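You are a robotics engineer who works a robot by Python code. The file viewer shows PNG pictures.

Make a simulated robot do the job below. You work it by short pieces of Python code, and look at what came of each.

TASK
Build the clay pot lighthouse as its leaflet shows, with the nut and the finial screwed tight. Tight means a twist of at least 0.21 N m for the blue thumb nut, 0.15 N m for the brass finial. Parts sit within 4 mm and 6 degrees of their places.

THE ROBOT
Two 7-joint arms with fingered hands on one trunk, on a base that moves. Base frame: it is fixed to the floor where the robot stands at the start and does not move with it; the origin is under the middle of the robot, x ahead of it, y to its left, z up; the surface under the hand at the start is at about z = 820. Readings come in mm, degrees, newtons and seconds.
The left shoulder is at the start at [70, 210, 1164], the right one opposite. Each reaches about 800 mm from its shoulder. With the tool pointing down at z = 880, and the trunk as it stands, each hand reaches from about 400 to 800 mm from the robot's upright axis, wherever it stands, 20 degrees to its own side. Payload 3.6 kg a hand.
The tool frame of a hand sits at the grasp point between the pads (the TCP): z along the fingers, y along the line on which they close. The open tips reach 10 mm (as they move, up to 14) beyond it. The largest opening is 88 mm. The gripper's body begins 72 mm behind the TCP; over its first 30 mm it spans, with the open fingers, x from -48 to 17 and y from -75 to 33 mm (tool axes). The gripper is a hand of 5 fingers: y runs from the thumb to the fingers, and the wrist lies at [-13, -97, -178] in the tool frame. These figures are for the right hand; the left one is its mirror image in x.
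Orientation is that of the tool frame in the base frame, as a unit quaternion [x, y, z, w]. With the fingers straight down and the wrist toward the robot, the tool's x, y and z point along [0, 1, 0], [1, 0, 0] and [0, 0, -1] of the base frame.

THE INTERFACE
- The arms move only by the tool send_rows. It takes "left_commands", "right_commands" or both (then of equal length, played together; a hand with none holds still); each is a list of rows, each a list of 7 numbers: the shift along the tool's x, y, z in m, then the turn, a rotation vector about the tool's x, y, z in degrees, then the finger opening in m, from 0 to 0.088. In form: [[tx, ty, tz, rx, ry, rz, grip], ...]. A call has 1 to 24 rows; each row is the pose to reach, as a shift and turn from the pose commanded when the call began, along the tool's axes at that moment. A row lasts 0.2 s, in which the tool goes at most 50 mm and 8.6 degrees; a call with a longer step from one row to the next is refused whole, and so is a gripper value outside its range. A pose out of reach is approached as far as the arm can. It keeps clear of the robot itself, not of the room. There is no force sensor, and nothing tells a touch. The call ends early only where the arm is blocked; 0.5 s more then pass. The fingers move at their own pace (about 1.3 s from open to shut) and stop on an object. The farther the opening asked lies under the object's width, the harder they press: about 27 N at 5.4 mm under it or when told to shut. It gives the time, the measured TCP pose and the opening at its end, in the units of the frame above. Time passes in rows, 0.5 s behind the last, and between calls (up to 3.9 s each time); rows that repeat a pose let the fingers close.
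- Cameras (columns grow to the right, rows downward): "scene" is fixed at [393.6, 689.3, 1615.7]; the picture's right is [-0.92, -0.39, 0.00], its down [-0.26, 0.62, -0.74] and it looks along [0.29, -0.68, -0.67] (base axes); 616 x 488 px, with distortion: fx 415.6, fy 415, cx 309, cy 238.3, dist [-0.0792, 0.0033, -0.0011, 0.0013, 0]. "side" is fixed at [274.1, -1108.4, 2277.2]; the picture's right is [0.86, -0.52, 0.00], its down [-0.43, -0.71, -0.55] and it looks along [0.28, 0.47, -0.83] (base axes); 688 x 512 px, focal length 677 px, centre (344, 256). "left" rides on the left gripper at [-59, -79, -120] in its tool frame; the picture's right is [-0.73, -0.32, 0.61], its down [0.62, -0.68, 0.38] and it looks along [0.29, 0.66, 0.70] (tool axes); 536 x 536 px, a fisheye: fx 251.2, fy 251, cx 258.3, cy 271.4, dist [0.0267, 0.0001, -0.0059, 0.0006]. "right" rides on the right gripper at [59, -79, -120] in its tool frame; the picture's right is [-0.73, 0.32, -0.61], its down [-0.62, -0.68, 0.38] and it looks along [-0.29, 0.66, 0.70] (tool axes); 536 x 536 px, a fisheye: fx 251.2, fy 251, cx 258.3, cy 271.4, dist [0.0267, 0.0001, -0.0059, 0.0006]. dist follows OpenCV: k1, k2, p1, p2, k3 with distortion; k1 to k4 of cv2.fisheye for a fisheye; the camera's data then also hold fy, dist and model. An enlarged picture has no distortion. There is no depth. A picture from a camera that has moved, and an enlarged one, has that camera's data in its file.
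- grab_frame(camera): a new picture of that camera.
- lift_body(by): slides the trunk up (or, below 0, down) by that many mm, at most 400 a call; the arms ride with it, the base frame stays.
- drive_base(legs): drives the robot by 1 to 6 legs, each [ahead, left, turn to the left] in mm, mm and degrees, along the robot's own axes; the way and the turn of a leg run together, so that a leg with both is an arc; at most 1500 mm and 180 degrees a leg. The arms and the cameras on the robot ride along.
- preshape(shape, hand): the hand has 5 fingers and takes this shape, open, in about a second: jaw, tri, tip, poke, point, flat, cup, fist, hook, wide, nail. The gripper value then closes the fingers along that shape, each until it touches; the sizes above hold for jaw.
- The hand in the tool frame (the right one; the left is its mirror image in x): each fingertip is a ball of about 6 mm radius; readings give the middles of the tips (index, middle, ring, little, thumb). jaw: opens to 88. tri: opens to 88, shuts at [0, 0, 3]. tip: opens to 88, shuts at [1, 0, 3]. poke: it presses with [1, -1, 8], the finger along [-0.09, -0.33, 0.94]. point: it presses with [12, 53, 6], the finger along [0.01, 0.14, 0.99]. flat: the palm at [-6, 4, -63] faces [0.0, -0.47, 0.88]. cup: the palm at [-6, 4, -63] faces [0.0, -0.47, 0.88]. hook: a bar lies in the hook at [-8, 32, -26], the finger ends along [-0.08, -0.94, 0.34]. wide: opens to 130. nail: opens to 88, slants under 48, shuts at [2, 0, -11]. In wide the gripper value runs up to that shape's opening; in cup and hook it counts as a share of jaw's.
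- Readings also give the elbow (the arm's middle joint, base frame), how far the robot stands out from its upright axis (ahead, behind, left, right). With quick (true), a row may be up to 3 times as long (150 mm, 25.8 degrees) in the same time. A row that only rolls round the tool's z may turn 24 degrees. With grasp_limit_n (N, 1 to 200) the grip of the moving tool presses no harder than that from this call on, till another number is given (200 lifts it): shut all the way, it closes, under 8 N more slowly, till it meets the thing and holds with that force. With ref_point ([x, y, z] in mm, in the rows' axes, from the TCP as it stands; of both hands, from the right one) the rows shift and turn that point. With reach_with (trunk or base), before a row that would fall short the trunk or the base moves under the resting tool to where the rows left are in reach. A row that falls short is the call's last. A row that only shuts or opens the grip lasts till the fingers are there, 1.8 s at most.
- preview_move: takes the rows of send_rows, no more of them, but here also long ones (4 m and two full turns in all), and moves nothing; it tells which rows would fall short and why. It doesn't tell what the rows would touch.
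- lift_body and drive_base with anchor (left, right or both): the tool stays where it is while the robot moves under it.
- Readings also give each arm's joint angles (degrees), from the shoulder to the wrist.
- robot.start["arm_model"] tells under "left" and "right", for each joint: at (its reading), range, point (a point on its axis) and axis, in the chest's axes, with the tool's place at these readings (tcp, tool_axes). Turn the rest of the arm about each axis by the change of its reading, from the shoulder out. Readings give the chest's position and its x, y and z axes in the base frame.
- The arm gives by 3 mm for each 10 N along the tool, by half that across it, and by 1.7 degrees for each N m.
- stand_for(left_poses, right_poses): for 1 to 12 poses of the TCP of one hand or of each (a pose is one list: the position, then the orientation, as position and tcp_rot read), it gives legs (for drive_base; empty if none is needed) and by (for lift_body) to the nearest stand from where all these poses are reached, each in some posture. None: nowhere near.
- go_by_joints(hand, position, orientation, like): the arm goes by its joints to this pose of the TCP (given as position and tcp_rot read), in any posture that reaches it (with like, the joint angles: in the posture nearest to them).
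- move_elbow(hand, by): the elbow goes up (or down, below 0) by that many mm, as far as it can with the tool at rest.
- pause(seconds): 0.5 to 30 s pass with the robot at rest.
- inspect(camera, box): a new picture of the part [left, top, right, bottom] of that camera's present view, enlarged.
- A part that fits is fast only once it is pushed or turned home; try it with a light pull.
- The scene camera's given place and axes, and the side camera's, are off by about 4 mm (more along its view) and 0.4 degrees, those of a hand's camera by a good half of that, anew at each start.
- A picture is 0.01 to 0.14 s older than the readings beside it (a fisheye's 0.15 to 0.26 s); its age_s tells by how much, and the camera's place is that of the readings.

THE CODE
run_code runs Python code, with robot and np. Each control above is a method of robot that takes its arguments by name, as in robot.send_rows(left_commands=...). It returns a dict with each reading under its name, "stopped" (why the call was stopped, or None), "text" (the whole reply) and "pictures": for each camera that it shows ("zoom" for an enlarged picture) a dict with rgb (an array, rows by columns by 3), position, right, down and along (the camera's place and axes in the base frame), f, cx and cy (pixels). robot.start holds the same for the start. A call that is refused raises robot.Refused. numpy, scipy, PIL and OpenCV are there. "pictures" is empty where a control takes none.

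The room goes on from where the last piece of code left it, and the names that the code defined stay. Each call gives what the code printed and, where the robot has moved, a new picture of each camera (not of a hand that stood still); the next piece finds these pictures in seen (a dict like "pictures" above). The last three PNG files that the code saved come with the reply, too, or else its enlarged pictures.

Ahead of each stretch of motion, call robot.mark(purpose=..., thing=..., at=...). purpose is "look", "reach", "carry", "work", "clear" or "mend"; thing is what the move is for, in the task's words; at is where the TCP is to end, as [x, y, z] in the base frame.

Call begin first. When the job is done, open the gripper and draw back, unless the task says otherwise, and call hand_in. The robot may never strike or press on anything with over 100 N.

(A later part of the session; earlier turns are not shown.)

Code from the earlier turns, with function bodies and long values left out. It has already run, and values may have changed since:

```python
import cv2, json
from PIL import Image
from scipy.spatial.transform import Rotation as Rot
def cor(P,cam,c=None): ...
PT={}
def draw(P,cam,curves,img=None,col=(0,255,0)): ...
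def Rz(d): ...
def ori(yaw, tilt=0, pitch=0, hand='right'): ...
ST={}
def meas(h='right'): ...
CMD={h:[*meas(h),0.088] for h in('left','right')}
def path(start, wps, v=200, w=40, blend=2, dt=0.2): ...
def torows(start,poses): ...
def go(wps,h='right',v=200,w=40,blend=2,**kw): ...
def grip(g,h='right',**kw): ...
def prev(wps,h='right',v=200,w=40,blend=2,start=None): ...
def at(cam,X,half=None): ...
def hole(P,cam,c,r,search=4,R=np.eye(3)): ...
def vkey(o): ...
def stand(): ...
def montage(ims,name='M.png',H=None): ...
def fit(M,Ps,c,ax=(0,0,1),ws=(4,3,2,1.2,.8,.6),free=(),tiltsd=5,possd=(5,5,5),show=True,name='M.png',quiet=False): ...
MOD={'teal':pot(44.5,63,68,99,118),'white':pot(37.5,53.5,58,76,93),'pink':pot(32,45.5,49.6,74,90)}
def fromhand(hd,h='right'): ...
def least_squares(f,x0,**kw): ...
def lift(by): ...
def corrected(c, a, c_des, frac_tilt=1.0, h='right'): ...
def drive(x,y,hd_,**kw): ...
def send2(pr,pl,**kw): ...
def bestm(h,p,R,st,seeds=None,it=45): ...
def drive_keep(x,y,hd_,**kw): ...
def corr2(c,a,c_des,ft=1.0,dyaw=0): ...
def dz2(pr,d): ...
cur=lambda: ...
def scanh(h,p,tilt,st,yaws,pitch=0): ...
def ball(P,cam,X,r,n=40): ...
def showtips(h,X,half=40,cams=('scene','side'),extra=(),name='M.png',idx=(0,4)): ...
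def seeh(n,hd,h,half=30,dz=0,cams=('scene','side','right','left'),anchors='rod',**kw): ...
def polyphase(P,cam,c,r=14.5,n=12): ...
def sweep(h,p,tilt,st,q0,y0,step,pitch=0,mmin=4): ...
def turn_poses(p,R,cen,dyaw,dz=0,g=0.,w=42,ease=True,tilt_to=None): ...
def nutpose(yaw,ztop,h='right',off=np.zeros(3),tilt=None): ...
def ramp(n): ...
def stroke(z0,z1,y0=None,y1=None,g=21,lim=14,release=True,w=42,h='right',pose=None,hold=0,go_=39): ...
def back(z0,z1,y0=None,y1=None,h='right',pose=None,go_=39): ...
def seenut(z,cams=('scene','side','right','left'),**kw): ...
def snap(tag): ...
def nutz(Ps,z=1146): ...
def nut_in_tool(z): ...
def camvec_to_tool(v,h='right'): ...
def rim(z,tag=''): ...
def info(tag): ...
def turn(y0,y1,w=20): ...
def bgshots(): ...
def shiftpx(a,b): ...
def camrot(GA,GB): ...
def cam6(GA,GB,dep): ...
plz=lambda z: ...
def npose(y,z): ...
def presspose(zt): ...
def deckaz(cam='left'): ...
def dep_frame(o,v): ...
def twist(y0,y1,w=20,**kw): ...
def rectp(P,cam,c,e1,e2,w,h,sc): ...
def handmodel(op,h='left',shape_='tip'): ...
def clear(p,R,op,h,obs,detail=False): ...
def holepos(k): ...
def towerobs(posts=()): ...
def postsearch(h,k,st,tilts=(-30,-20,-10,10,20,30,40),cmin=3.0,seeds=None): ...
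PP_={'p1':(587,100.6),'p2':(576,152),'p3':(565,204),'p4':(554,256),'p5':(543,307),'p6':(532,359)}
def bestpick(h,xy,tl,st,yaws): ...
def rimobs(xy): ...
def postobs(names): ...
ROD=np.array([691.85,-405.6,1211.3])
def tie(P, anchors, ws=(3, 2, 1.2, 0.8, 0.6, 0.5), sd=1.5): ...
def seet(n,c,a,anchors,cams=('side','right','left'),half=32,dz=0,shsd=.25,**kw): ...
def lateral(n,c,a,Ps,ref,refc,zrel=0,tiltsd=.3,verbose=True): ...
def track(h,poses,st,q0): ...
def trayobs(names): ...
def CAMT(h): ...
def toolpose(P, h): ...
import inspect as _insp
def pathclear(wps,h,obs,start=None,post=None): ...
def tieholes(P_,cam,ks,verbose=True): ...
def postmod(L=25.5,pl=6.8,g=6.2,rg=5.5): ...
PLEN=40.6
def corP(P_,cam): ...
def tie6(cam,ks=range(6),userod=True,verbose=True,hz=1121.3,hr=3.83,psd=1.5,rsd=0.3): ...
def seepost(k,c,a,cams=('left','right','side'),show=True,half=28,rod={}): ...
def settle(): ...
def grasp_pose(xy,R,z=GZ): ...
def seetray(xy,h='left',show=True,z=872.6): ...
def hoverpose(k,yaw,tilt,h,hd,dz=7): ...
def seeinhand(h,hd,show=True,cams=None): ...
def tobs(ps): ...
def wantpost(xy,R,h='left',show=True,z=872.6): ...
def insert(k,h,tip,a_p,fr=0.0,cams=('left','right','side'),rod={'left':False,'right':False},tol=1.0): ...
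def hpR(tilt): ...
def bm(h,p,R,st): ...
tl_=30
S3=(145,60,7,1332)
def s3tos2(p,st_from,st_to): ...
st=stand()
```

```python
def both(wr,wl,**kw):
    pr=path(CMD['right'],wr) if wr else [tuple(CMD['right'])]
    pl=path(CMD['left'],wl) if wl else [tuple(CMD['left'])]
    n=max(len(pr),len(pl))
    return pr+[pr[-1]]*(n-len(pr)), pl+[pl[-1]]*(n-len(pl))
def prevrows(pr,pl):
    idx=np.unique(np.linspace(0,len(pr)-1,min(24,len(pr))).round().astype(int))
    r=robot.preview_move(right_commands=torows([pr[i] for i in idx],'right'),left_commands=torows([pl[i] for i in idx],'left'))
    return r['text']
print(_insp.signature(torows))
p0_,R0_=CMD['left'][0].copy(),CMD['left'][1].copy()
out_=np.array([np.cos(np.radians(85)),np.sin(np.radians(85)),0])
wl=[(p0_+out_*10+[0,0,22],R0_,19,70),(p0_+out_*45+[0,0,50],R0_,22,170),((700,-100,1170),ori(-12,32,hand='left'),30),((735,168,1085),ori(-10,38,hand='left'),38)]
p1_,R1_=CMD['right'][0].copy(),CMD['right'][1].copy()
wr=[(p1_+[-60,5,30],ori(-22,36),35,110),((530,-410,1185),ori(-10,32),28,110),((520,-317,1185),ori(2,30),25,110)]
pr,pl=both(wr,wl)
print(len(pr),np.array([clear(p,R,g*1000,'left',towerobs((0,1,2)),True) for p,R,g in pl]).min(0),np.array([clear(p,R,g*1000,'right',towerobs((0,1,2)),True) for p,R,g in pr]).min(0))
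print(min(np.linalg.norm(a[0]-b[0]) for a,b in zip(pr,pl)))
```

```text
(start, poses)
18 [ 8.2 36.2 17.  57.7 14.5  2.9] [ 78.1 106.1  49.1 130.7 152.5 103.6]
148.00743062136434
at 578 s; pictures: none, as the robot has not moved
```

```python
def prevrows(pr,pl):
    idx=np.unique(np.linspace(0,len(pr)-1,min(24,len(pr))).round().astype(int))
    r=robot.preview_move(right_commands=torows(CMD['right'],[pr[i] for i in idx]),left_commands=torows(CMD['left'],[pl[i] for i in idx]))
    return r['text']
t_=prevrows(pr,pl); print(t_[:200]); assert t_.startswith('every')
robot.mark(purpose='clear',thing='white post 3; both hands to travel poses',at=[735,168,1085])
send2(pr,pl)
```

```text
every row is in reach
left fingertips at the last pose, as now bent (base frame): [[750.0, 162.0, 1083.0], [738.0, 197.0, 1114.0], [737.0, 212.0, 1111.0], [738.0, 223.0, 1109.0], [720.0, 168.0, 1085.0
right t 582.4 pos [ 518.6 -315.6 1184.4] err [-1.4  1.4 -0.6] rot err [ 0.33 -0.12 -0.27] open 25.0 q [108.3, 72.1, -117.6, 134.9, 71.7, -33.8, 64.5] chest z 1364.9 stopped None
left t 582.4 pos [ 736.3  167.2 1086.9] err [ 1.3 -0.8  1.9] rot err [ 0.21 -0.25 -0.13] open 37.2 q [61.3, 84.3, -85.1, 92.5, 134.0, -26.4, -9.7] chest z 1364.9 stopped None
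at 582 s; pictures: scene, right, left, side
```

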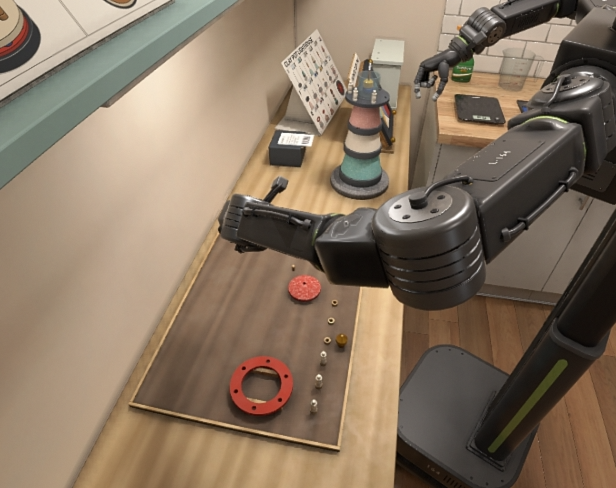

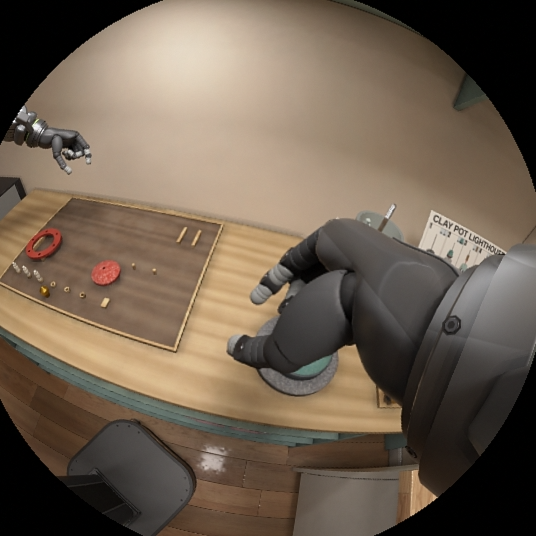

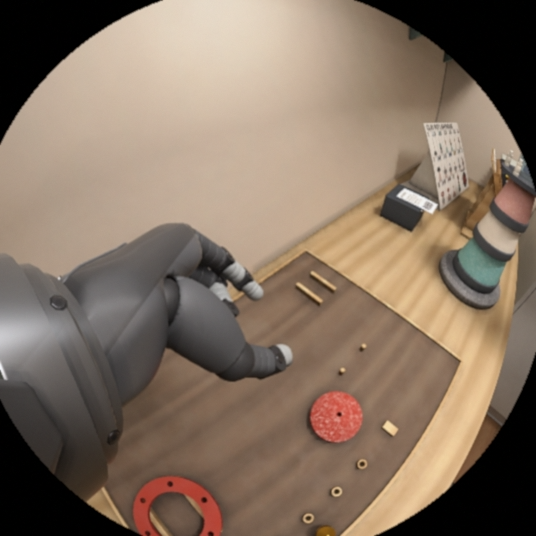

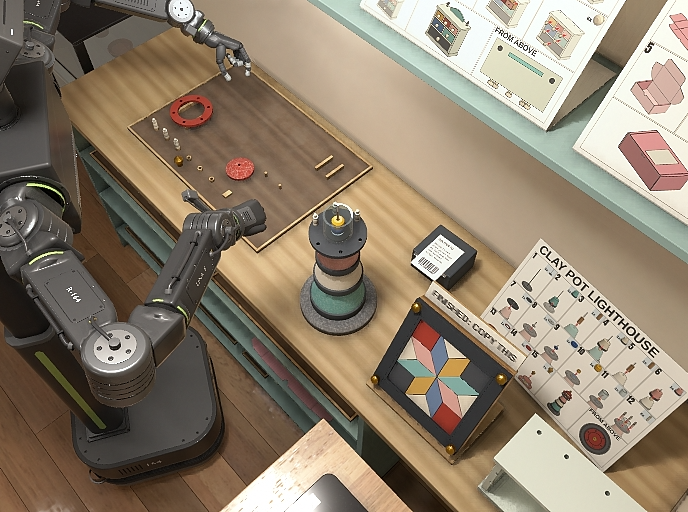

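```python
robot.mark(purpose='reach',thing='white post 4',at=[554,256,862])
drive(145,60,7)
lift(-32)
print(stand()); print(CMD)
```

```text
drive [-18. 141.] 21.7 -> [146.0, 57.4, 6.6] None
right t 585.9 pos [ 571.4  -22.8 1152.6] err [0.3 1.2 2. ] rot err [-0.04 -0.11  0.08] open 25.0 q [108.4, 72.0, -117.7, 134.9, 71.7, -33.8, 64.6] chest z 1332.8 stopped None
(146.3, 59.2, 6.6, 1332.8)
{'left': [array([ 594.4,  505.9, 1054.6]), array([[-0.15984997,  0.97929643,  0.12420343],
       [ 0.77631043,  0.20242903, -0.59696281],
       [-0.60974593,  0.00099593, -0.79259631]]), np.float64(0.038)], 'right': [array([ 571.1,  -24. , 1150.6]), array([[-0.34264546,  0.91754109, -0.20177321],
       [ 0.79234308,  0.39763872,  0.46268336],
       [ 0.50476384, -0.00133725, -0.86325644]]), np.float64(0.024999999999999998)]}
at 586 s; pictures: scene, right, left, side
```

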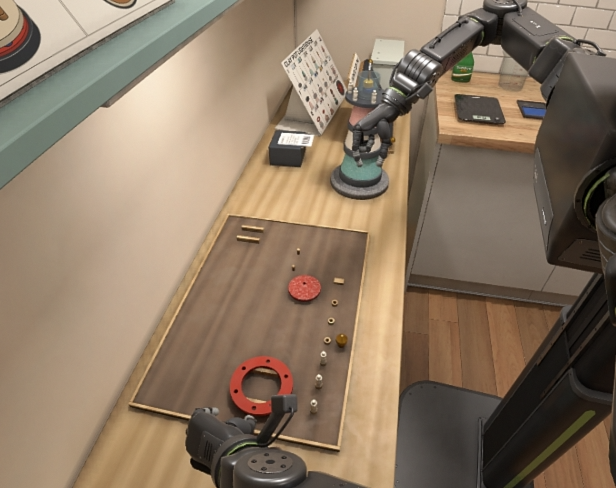

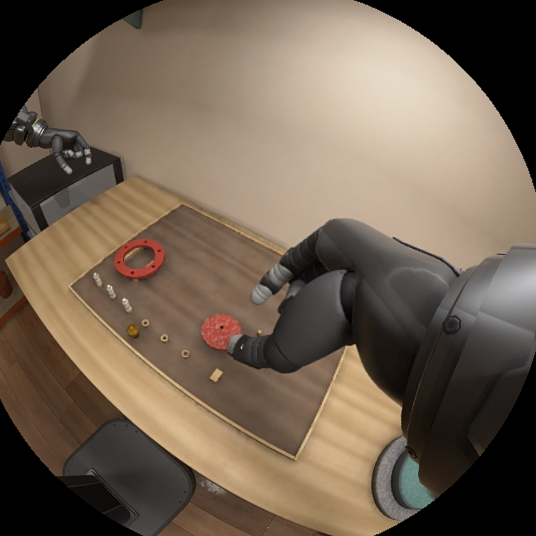

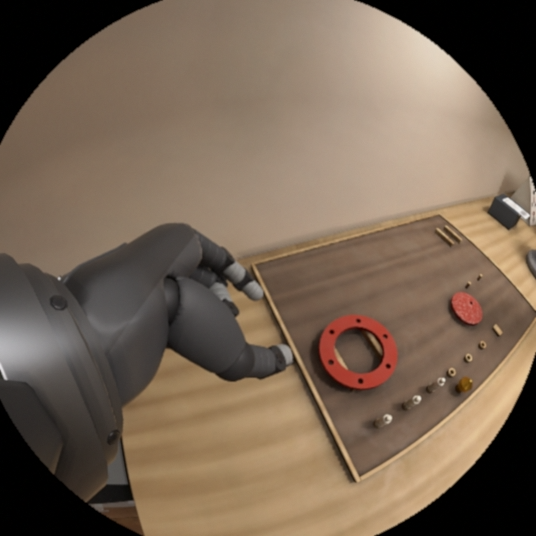

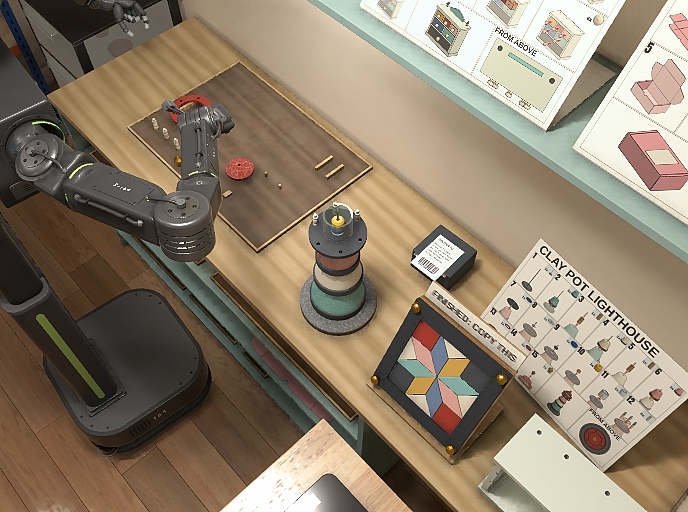

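```python
RPR=ori(24,30)
pg=grasp_pose(PP_['p4'],RPR)
wps=[(pg+[10,-60,130],RPR,25),(pg+[0,0,60],RPR,25,170),(pg+[0,0,24],RPR,25,100)]
t_=prev(wps,'right')['text']; assert t_.startswith('every')
go(wps,'right'); settle()
w_,perp,al_,c2_=wantpost(PP_['p4'],RPR,'right')
```

```text
14 rows; every row is in reach
right fingertips at the last pose, as now bent (base frame): [[572.0, 266.0, 884.0], [564.0, 232.0, 918.0], [567.0, 216.0, 917.0], [571.0, 206.0, 917.0], [537.0, 249.0, 885.0]]
right t 589.0 pos [555.  257.8 887.7] err [-0.2  2.9  1.8] rot err [ 0.18 -0.09 -0.2 ] open 25.0 q [56.8, 10.7, -106.1, 85.2, 11.4, -36.2, 108.9] chest z 1334.3 stopped None
fit [554.03 256.87 872.6 ] axis tilt [15.89 10.96] inl [('right', 63, 102)]
Traceback (most recent call last):
  File "code212", line 6, in <module>
    w_,perp,al_,c2_=wantpost(PP_['p4'],RPR,'right')
                    ~~~~~~~~^^^^^^^^^^^^^^^^^^^^^^^
  File "code198", line 5, in wantpost
    pt,Rt_=toolpose(P_,h)
           ~~~~~~~~^^^^^^
  File "code161", line 8, in toolpose
    o,A_=CAMT(h); B=BASEAX[h]; R=B.T@A_; return np.array(P['position'])-R@o,R
                    ~~~~~~^^^
KeyError: 'right'
at 590 s; pictures: scene, right, side, M.png
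```

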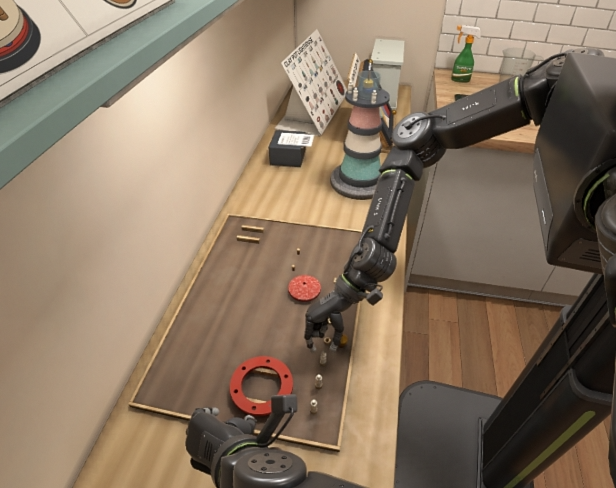

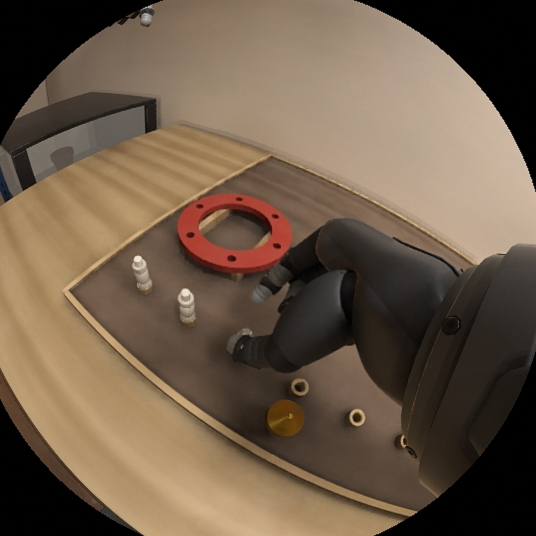

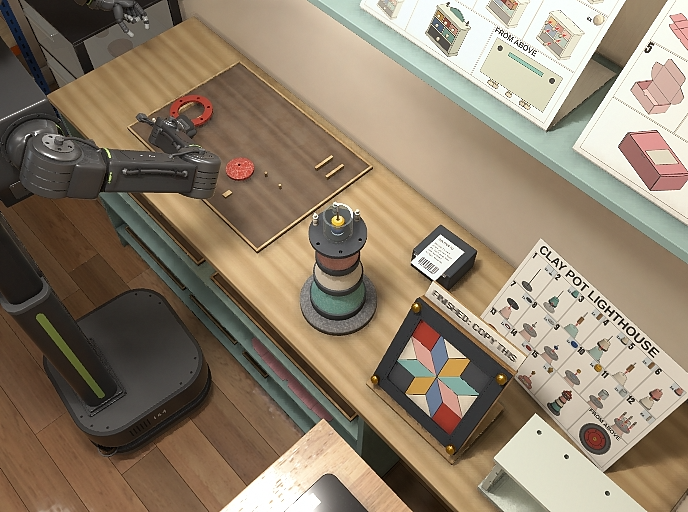

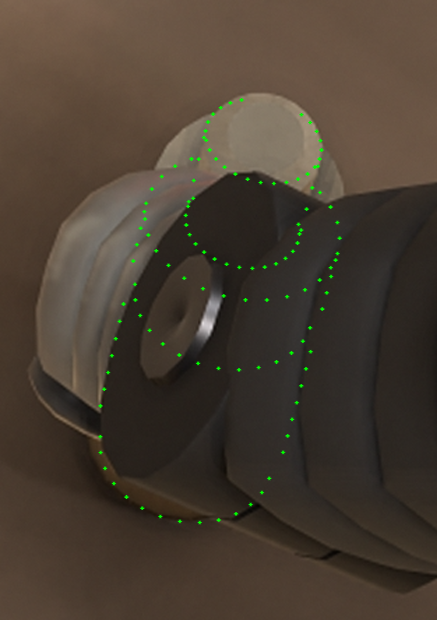

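```python
def toolpose(P_,h):
    b=robot.grab_frame(camera=h)['pictures'][h]
    B=np.array([b['right'],b['down'],b['along']],float)
    o,A_=CAMT(h); R=B.T@A_
    U,_,Vt=np.linalg.svd(R); R=U@Vt
    if np.linalg.norm(np.array(b['position'])-np.array(P_['position']))>0.05: print('pose differs',np.array(b['position'])-np.array(P_['position']))
    return np.array(P_['position'],float)-R@o,R
def wantpost(xy,R,h='left',show=True,z=872.6,toponly=False):
    P_=at(h,np.array([xy[0],xy[1],z-14]),22)
    M_=dict(MOD['post']); M_['edges']=[2,4] if toponly else [2,3,4,6,9]; M_['sides']=[2] if toponly else [2,4,7]
    r_=fit(M_,[P_],np.array([xy[0],xy[1],z]),(0,0,1),tiltsd=0.002 if toponly else 0.3,possd=(4,4,0.002),show=show)
    pt,Rt_=toolpose(P_,h)
    w=grasp_pose(r_[0],Rt_)-pt
    ey=R[:,1].copy(); ey[2]=0; ey/=np.linalg.norm(ey); ex=np.array([-ey[1],ey[0],0])
    print('want',w.round(2),'perp %.2f along %.2f'%(w@ex,w@ey),'tcp-cmd',(pt-CMD[h][0]).round(2))
    return w,w@ex,w@ey,r_[0]
w_,perp,al_,c2_=wantpost((554,256.8),RPR,'right',toponly=True)
```

```text
fit [553.74 256.61 872.6 ] axis tilt [-0. -0.] inl [('right', 40, 51)]
want [ -0.87  -1.17 -25.79] perp -0.72 along -1.27 tcp-cmd [0.6  1.78 1.79]
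at 590 s; pictures: M.png
```

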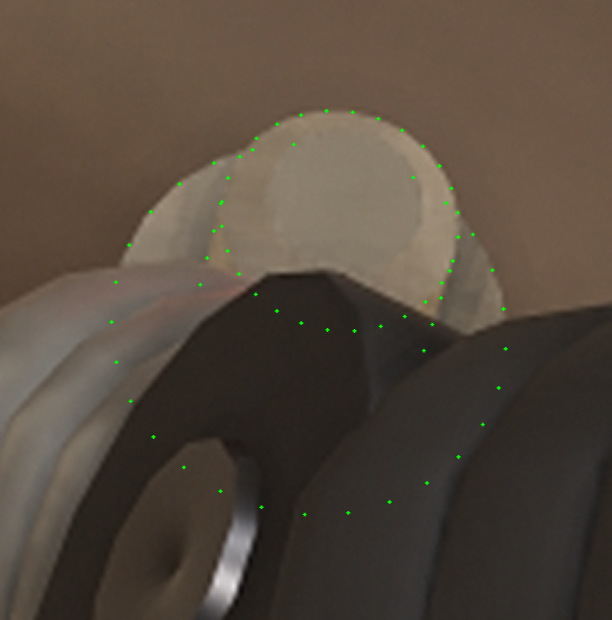

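```python
pc_=CMD['right'][0]+w_
go([(pc_+[0,0,12],RPR,25,60),(pc_,RPR,23,50)],'right'); settle()
w_,perp,al_,c2_=wantpost(c2_,RPR,'right')
im1=np.array(Image.open('M.png'))
P_=at('right',c2_-[0,0,14],30); pt,Rt_=toolpose(P_,'right')
Tp=np.array(ST['right_fingertips'],float); pm_,Rm_=meas('right'); Tt=(Tp-pm_)@Rm_; print(Tt[[0,4]].round(1))
im2=draw(P_,'right',[ball(P_,'right',pt+Rt_@Tt[i],6) if False else np.array([pt+Rt_@Tt[i]]) for i in (0,4)]+[np.array([c2_-[0,0,13]])])
P2=at('scene',c2_-[0,0,14],30)
montage([im1,im2,P2['rgb']],'M.png',H=620)
```

```text
right t 590.8 pos [554.7 256.5 860.7] err [0.3 2.8 0.6] rot err [ 0.27 -0.15 -0.23] open 22.8 q [54.3, 9.4, -107.0, 80.3, 8.1, -33.0, 110.7] chest z 1333.2 stopped None
fit [553.23 256.56 872.6 ] axis tilt [-0.01  0.12] inl [('right', 110, 124)]
want [ 0.31  0.31 -0.94] perp 0.16 along 0.41 tcp-cmd [-0.22  1.42  2.73]
[[-424.3 -607.7  741. ]
 [-454.9 -622.1  724.7]]
at 591 s; pictures: scene, right, side, M.png
```

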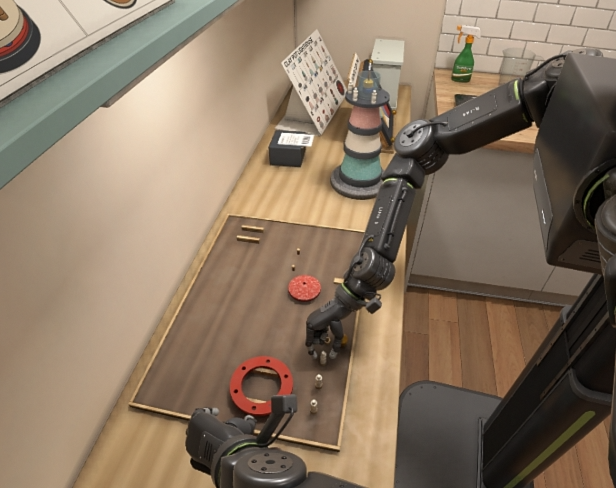

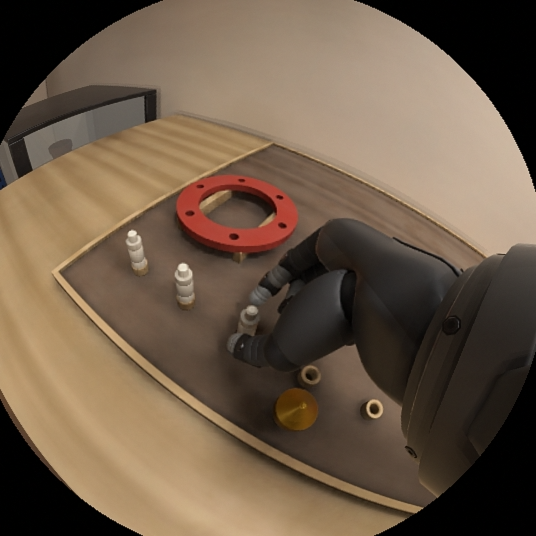

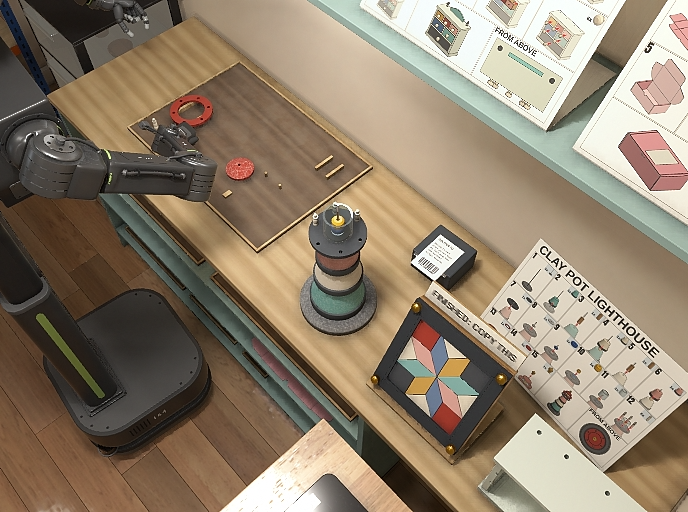

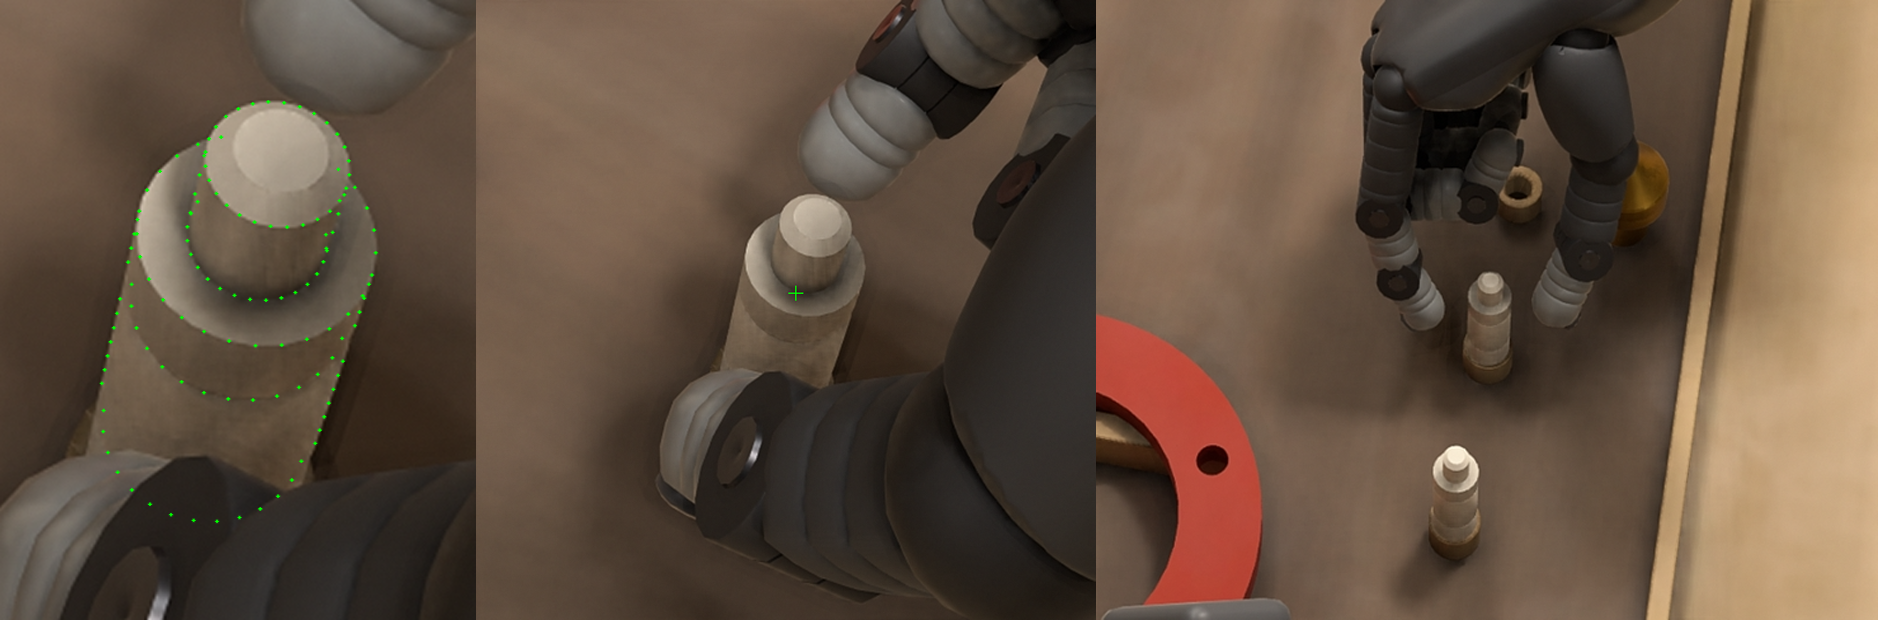

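```python
grip(0,'right',grasp_limit_n=8)
HPR=hpR(30)
hd_=seeinhand('right',HPR)
im1=np.array(Image.open('M.png'))
P2=at('scene',c2_-[0,0,14],30)
montage([im1,P2['rgb']],'M.png',H=620)
```

```text
right t 592.5 pos [554.4 256.7 861.2] err [0.  3.  1.1] rot err [ 0.27 -0.15 -0.23] open 5.7 q [54.3, 9.3, -107.0, 80.1, 8.0, -33.0, 110.7] chest z 1333.2 stopped None
fit [551.56 256.65 871.74] axis tilt [-3.05 -1.26] inl [('right', 79, 95)]
groove in tool [-0.29 -1.88  2.65] axis [ 0.503 -0.053 -0.862]
at 593 s; pictures: scene, right, side, M.png
```

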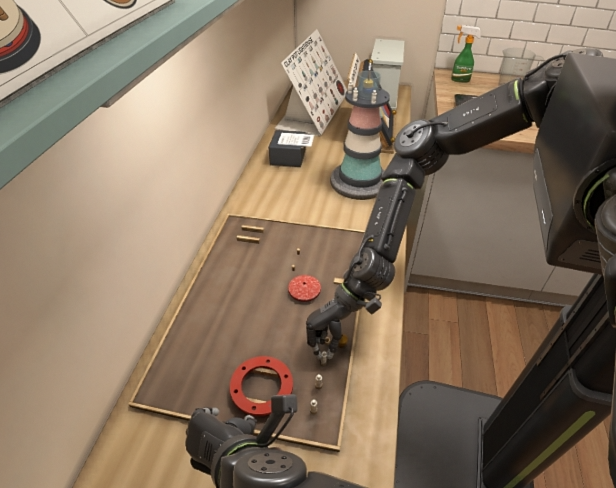

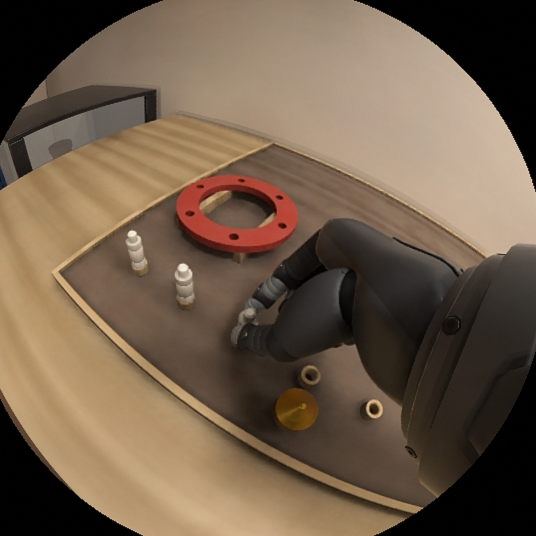

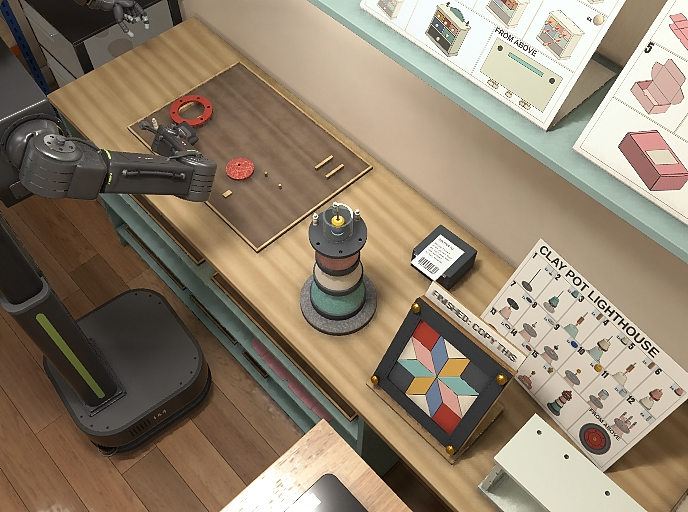

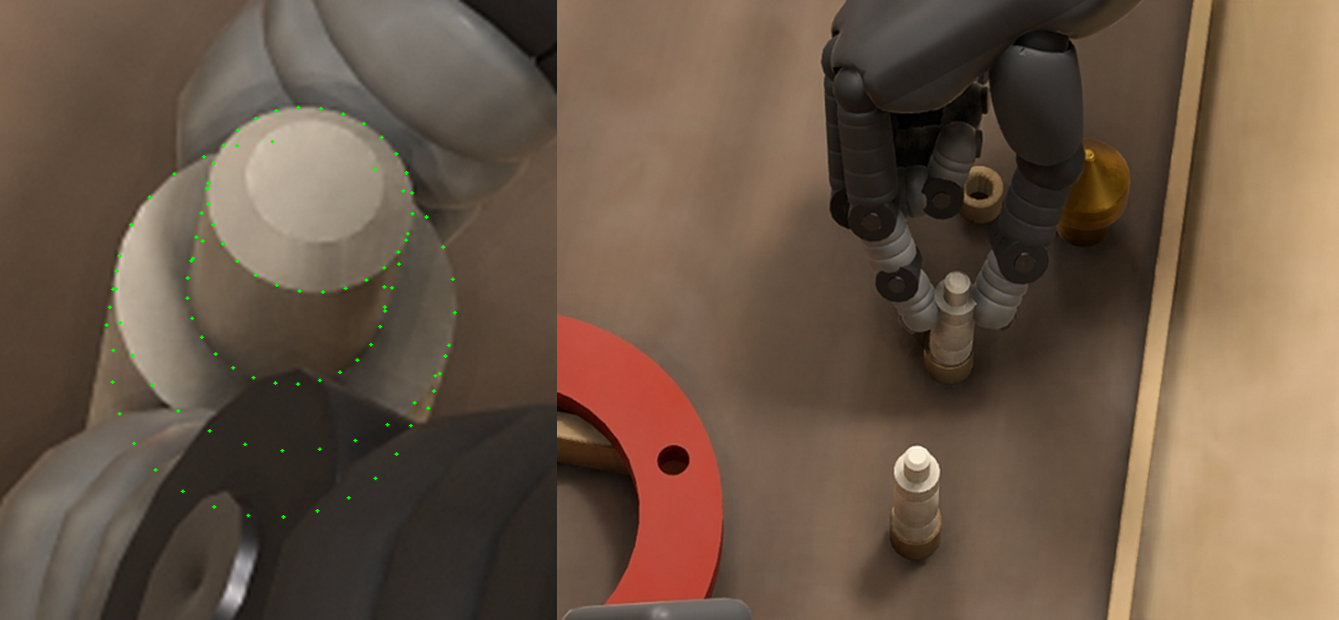

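```python
pT,RT=hoverpose(5,-8,30,'right',HPR,6)
pT=pT+[1.0,-1.0,1.5]
p0_=CMD['right'][0].copy()
wps=[(p0_+[0,0,14],RPR,0,40),(p0_+[0,0,55],RPR,0,170),((570,-60,1100),ori(12,30),0,230),((600,-390,1215),ori(-8,30),0,230),((655,-480,1210),ori(-10,30),0,200),(pT+[-4,-18,36],RT,0,170),(pT+[0,0,18],RT,0,100),(pT,RT,0,50)]
print(pathclear(wps,'right',towerobs((0,1,2))))
ps=path(CMD['right'],wps)
print(min(np.hypot(*(p[:2]-ROD[:2])) for p,R,g in ps))
print(track('right',ps,stand(),np.array(ST['right_joint angles'],float)))
print(prev(wps,'right')['text'][:200])
```

```text
(29, array([ 9.4, 37.4, 29.8, 38.8, 75.9, 62.1]))
53.86453809964667
(array([ 79.,  83., -83.,  61., 126., -54., -10.]), np.float64(0.0), 7, np.float64(12.0), np.float64(33.0))
29 rows; every row is in reach
right fingertips at the last pose, as now bent (base frame): [[731.0, -446.0, 1157.0], [717.0, -475.0, 1193.0], [712.0, -490.0, 1192.0], [710.0, -500.0, 1192.0], [712.0, -445.0, 1159.0]]
every row is in reach
right fingertips at the last pose, as now bent (base frame): [[731.0, -446.0, 1157.0], [717.0, -475.0, 1193.0], [712.0, -490.0, 1192.0], [710.0, -500.0, 1192.0], [712.0, -445.0,
at 593 s; pictures: scene, side
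```

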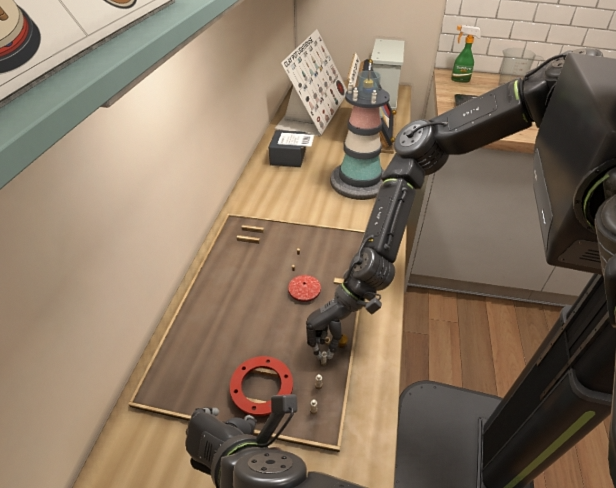

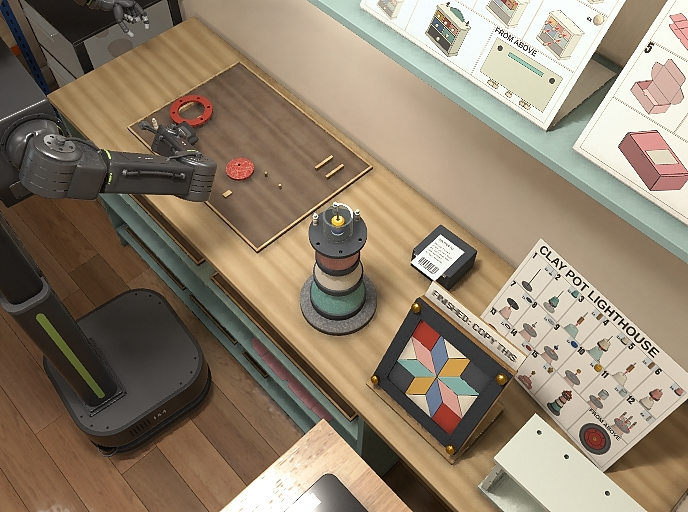

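```python
robot.mark(purpose='carry',thing='white post 4 to its hole in the deck',at=[float(x) for x in pT+[0,0,-14]])
go(wps,'right'); settle()
c_,a_=fromhand(HPR,'right')
c_p,a_p,tip=seepost(5,c_,a_,cams=('right','scene','side'),rod={'right':False})
```

```text
right t 600.2 pos [ 723.2 -449.2 1159.5] err [0.2 0.3 0.5] rot err [ 0.06 -0.05  0.02] open 6.4 q [97.0, 83.6, -103.6, 62.7, 129.8, -51.7, -10.5] chest z 1335.2 stopped None
  right x [ 0.34  0.34  0.41  0.03 -0.07  0.1 ] [(3, 0.01), (4, 0.02), (5, 0.01)]
  scene x [ 0.34 -4.67 -2.2  -0.03  0.13  0.12] [(3, 0.11), ('rod', 1.06)]
  side x [ 0.01  0.01  0.01  0.01 -0.01  0.  ] [('rod', 0.0)]
fit [ 724.31 -446.73 1171.19] axis tilt [ 4.91 -1.68] inl [('none', 115, 131), ('none', 102, 168), ('none', 37, 90)]
tip-hole [-0.72  1.39  9.46]
at 601 s; pictures: scene, right, side, M.png
```

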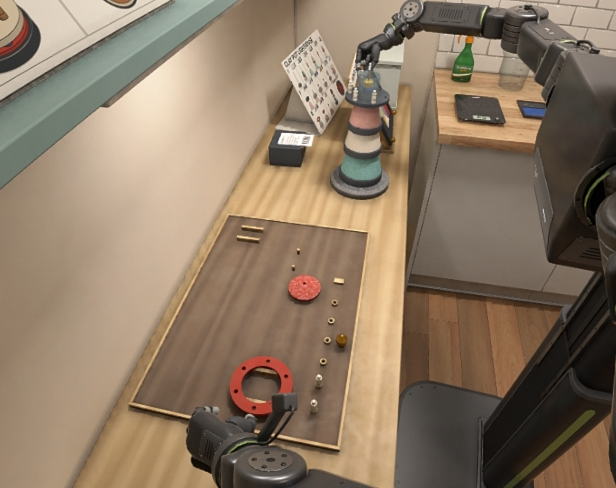

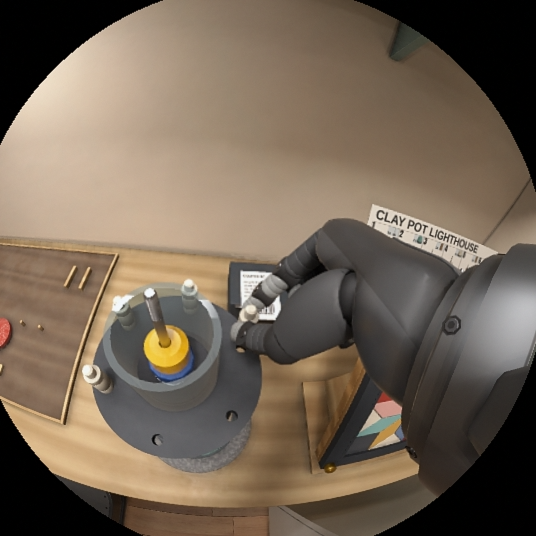

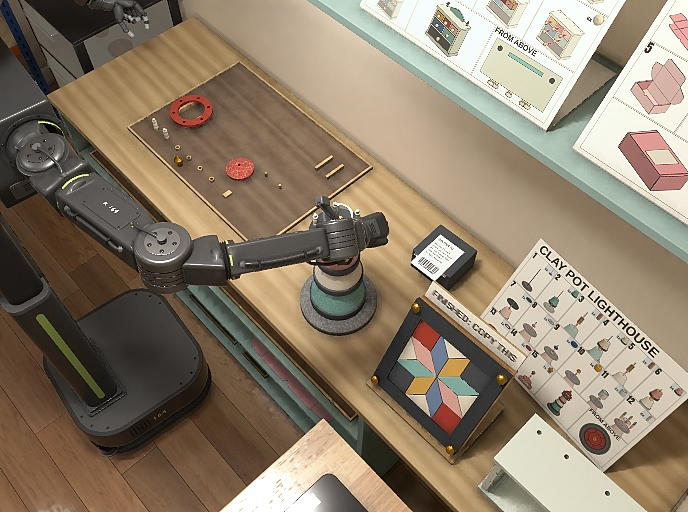

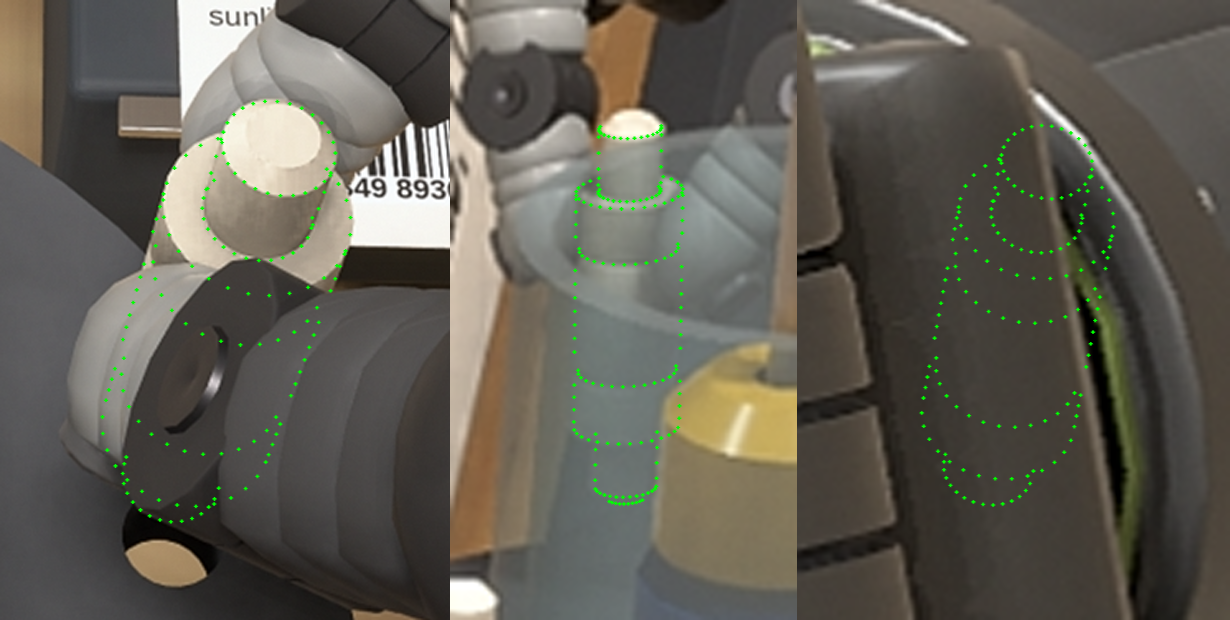

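```python
POSTS={0:np.array([742.89,-400.57,1154.05]),1:holepos(1)+[0,0,32.76],2:np.array([662.34,-364.01,1154.08])}
def tie6(cam,ks=range(6),userod=True,verbose=True,hz=1121.3,hr=3.83,psd=1.5,rsd=0.3,posts=()):
    obs_=[]; o=None
    for k in ks:
        if k in POSTS: continue
        X=holepos(k).copy(); X[2]=hz
        try:
            P_=at(cam,X,14); o=np.array(cor(P_,cam)['position'])
            uv,c_,r_,e_=hole(P_,cam,X,hr)
            ok=abs(r_-hr)<0.15 and e_<0.07 and np.linalg.norm(c_-X)<4
            if ok: obs_.append((k,X,c_,1.0))
        except Exception as e: pass
    for k in posts:
        X=POSTS[k]; P_=at(cam,X-[0,0,16],24); o=np.array(cor(P_,cam)['position'])
        M_=dict(MOD['post']); M_['edges']=[2,3,4,6,9,11]; M_['sides']=[2,4,7,10]
        r_=fit(M_,[P_],X,(0,0,1),tiltsd=0.002,possd=(2,2,2),show=False,quiet=True)
        obs_.append(('p%d'%k,X-[0,0,14],r_[0]-[0,0,14],0.6))
    if userod:
        try:
            P_=at(cam,ROD-[0,0,12],22); o=np.array(cor(P_,cam)['position'])
            M_=dict(MOD['rod']); M_['sides']=[2,4]
            r_=fit(M_,[P_],ROD,(0,0,1),tiltsd=0.002,possd=(2,2,2),show=False,quiet=True)
            obs_.append(('rod',ROD.copy(),r_[0],0.4))
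        except Exception as e: print('rod fail',e)
    def tr(x,X): return o+x[:3]+Rot.from_rotvec(np.radians(x[3:])).apply(X-o)
    def resid(x,pri=True):
        out=[]
        for k,X,c_,w in obs_:
            d=tr(x,c_)-(o+x[:3]); d/=np.linalg.norm(d); v=X-(o+x[:3]); out+=list(w*(v-d*(v@d))/0.08)
        return np.array(out+list(x[:3]/psd)+list(x[3:]/rsd))
    s=least_squares(resid,np.zeros(6),loss='soft_l1',f_scale=2); x=s.x
    if verbose: print(' ',cam,'x',x.round(2),[(k,round(float(np.linalg.norm(resid(x)[3*i:3*i+3])*0.08/w),2)) for i,(k,X,c_,w) in enumerate(obs_)])
    Rm=Rot.from_rotvec(np.radians(x[3:])).as_matrix()
    def app(P_):
        Q=dict(cor(P_,cam)); Q['position']=np.array(Q['position'])+x[:3]
        for a_ in ['right','down','along']: Q[a_]=Rm@np.array(Q[a_])
        Q['cam']='none'; Q.pop('g',None); return Q
    return app
def avgzoom(cam,X,half,n=4):
    Ps_=[at(cam,X,half) for i in range(n)]
    Q=dict(Ps_[0]); Q['rgb']=np.mean([p['rgb'].astype(np.float32) for p in Ps_],0).round().astype(np.uint8); return Q
def seepostR(k,c,a,show=True):
    appR=tie6('right',userod=False,posts=[p for p in (2,) if k!=3])
    appS=tie6('scene',userod=False,posts=(0,1,2),psd=1.0,rsd=0.05)
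    Ql=[appR(at('right',c-np.array(a)*22,28)),appS(avgzoom('scene',c-np.array(a)*22,28))]
    seepost.Q=Ql
    r_=fit(MOD['post'],Ql,c,a,ws=(3,2,1.2,0.8,0.6,0.4),show=show)
    tip=r_[0]-r_[1]*PLEN
    print('tip-hole',(tip-holepos(k)).round(2))
    if show:
        im1=np.array(Image.open('M.png'))
        Q=Ql[1]; o=np.array(Q['position']); vd=c-o; vd[2]=0; vd/=np.linalg.norm(vd); e1=np.array([vd[1],-vd[0],0])
        X=holepos(k)+[0,0,22]
        im=rectp(Q,'none',X,e1,np.array([0,0,-1.]),16,31,10).astype(np.float32)
        lo,hi=np.percentile(im[250:520,100:220],[2,98]); im=np.clip((im-lo)/(hi-lo)*200+25,0,255).astype(np.uint8)
        im=np.ascontiguousarray(im); cv2.line(im,(160,500),(160,560),(0,255,0),1)
        montage([im1,im],'M.png',H=620)
    return r_[0],r_[1],tip
c_p,a_p,tip=seepostR(5,c_p,a_p)
```

```text
right x [ 0.26  0.37  0.39  0.02 -0.1   0.11] [(3, 0.0), (4, 0.02), (5, 0.01), ('p2', 0.04)]
  scene x [ 0.06 -0.89 -0.45 -0.    0.02  0.04] [(3, 0.14), ('p0', 0.1), ('p1', 0.28), ('p2', 0.14)]
fit [ 724.08 -446.71 1171.63] axis tilt [ 4.55 -1.94] inl [('none', 112, 128), ('none', 112, 171)]
tip-hole [-0.69  1.6   9.88]
at 601 s; pictures: M.png
```

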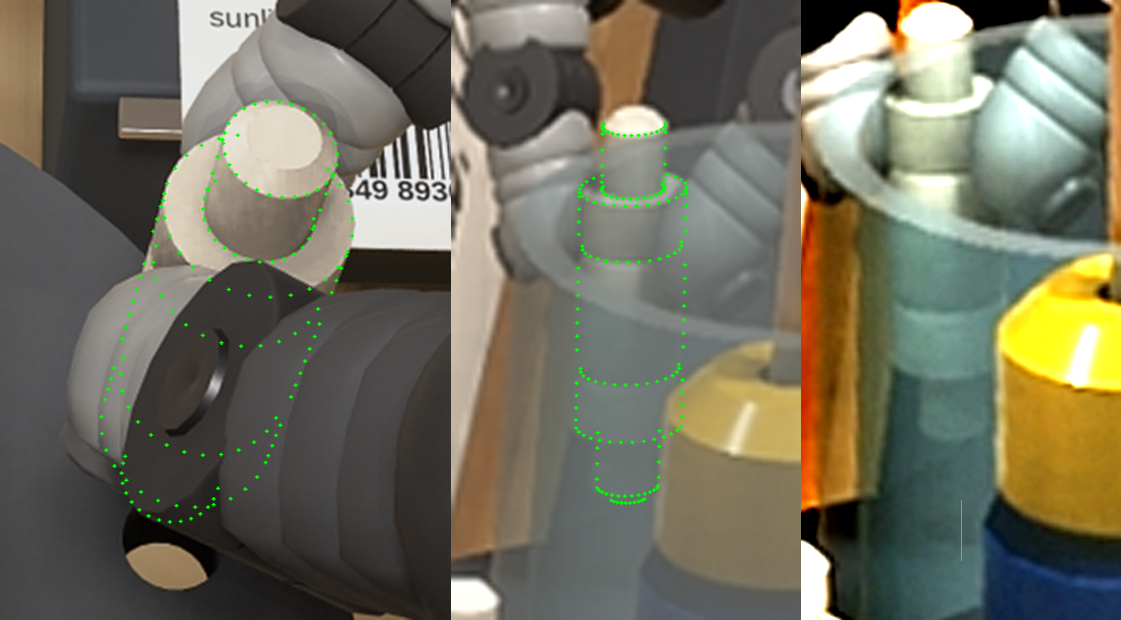

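```python
tip=holepos(5)+[-0.2,1.6,9.8]; a_p=np.array([np.sin(np.radians(3.6)),np.sin(np.radians(-1.9)),1]); a_p/=np.linalg.norm(a_p)
pa,Ra=corrected(tip,a_p,holepos(5)+[0,0,2.5],0.8,'right')
print(clear(pa+[0,0,-10],Ra,8,'right',towerobs((0,1,2)),True),clear(pa+[0,0,-10],Ra,18,'right',towerobs((0,1,2)),True))
go([(pa,Ra,0,15)],'right',w=8); settle()
c_p,a_p,tip=seepostR(5,holepos(5)+[0.5,-0.3,2.5+PLEN],np.array([0.012,-0.007,1.]))
```

```text
[ 8.1 36.1 12.1 39.6 76.2 81.9] [ 6.4 34.4 11.8 39.5 75.7 79.7]
right t 602.0 pos [ 724.1 -447.4 1152.2] err [2.3 3.  0.4] rot err [ 0.23 -0.12  0.04] open 6.4 q [95.5, 85.4, -103.7, 65.9, 131.1, -46.8, -13.0] chest z 1335.2 stopped None
  right x [-0.57  0.35 -0.59 -0.02 -0.    0.13] [(3, 0.03), (4, 0.01), ('p2', 0.06)]
  scene x [ 0.08 -0.93 -0.47 -0.    0.02  0.04] [(3, 0.15), ('p0', 0.1), ('p1', 0.28), ('p2', 0.14)]
fit [ 723.23 -446.39 1164.04] axis tilt [ 1.78 -0.74] inl [('none', 115, 128), ('none', 103, 169)]
tip-hole [0.41 1.07 2.16]
at 602 s; pictures: scene, right, side, M.png
```

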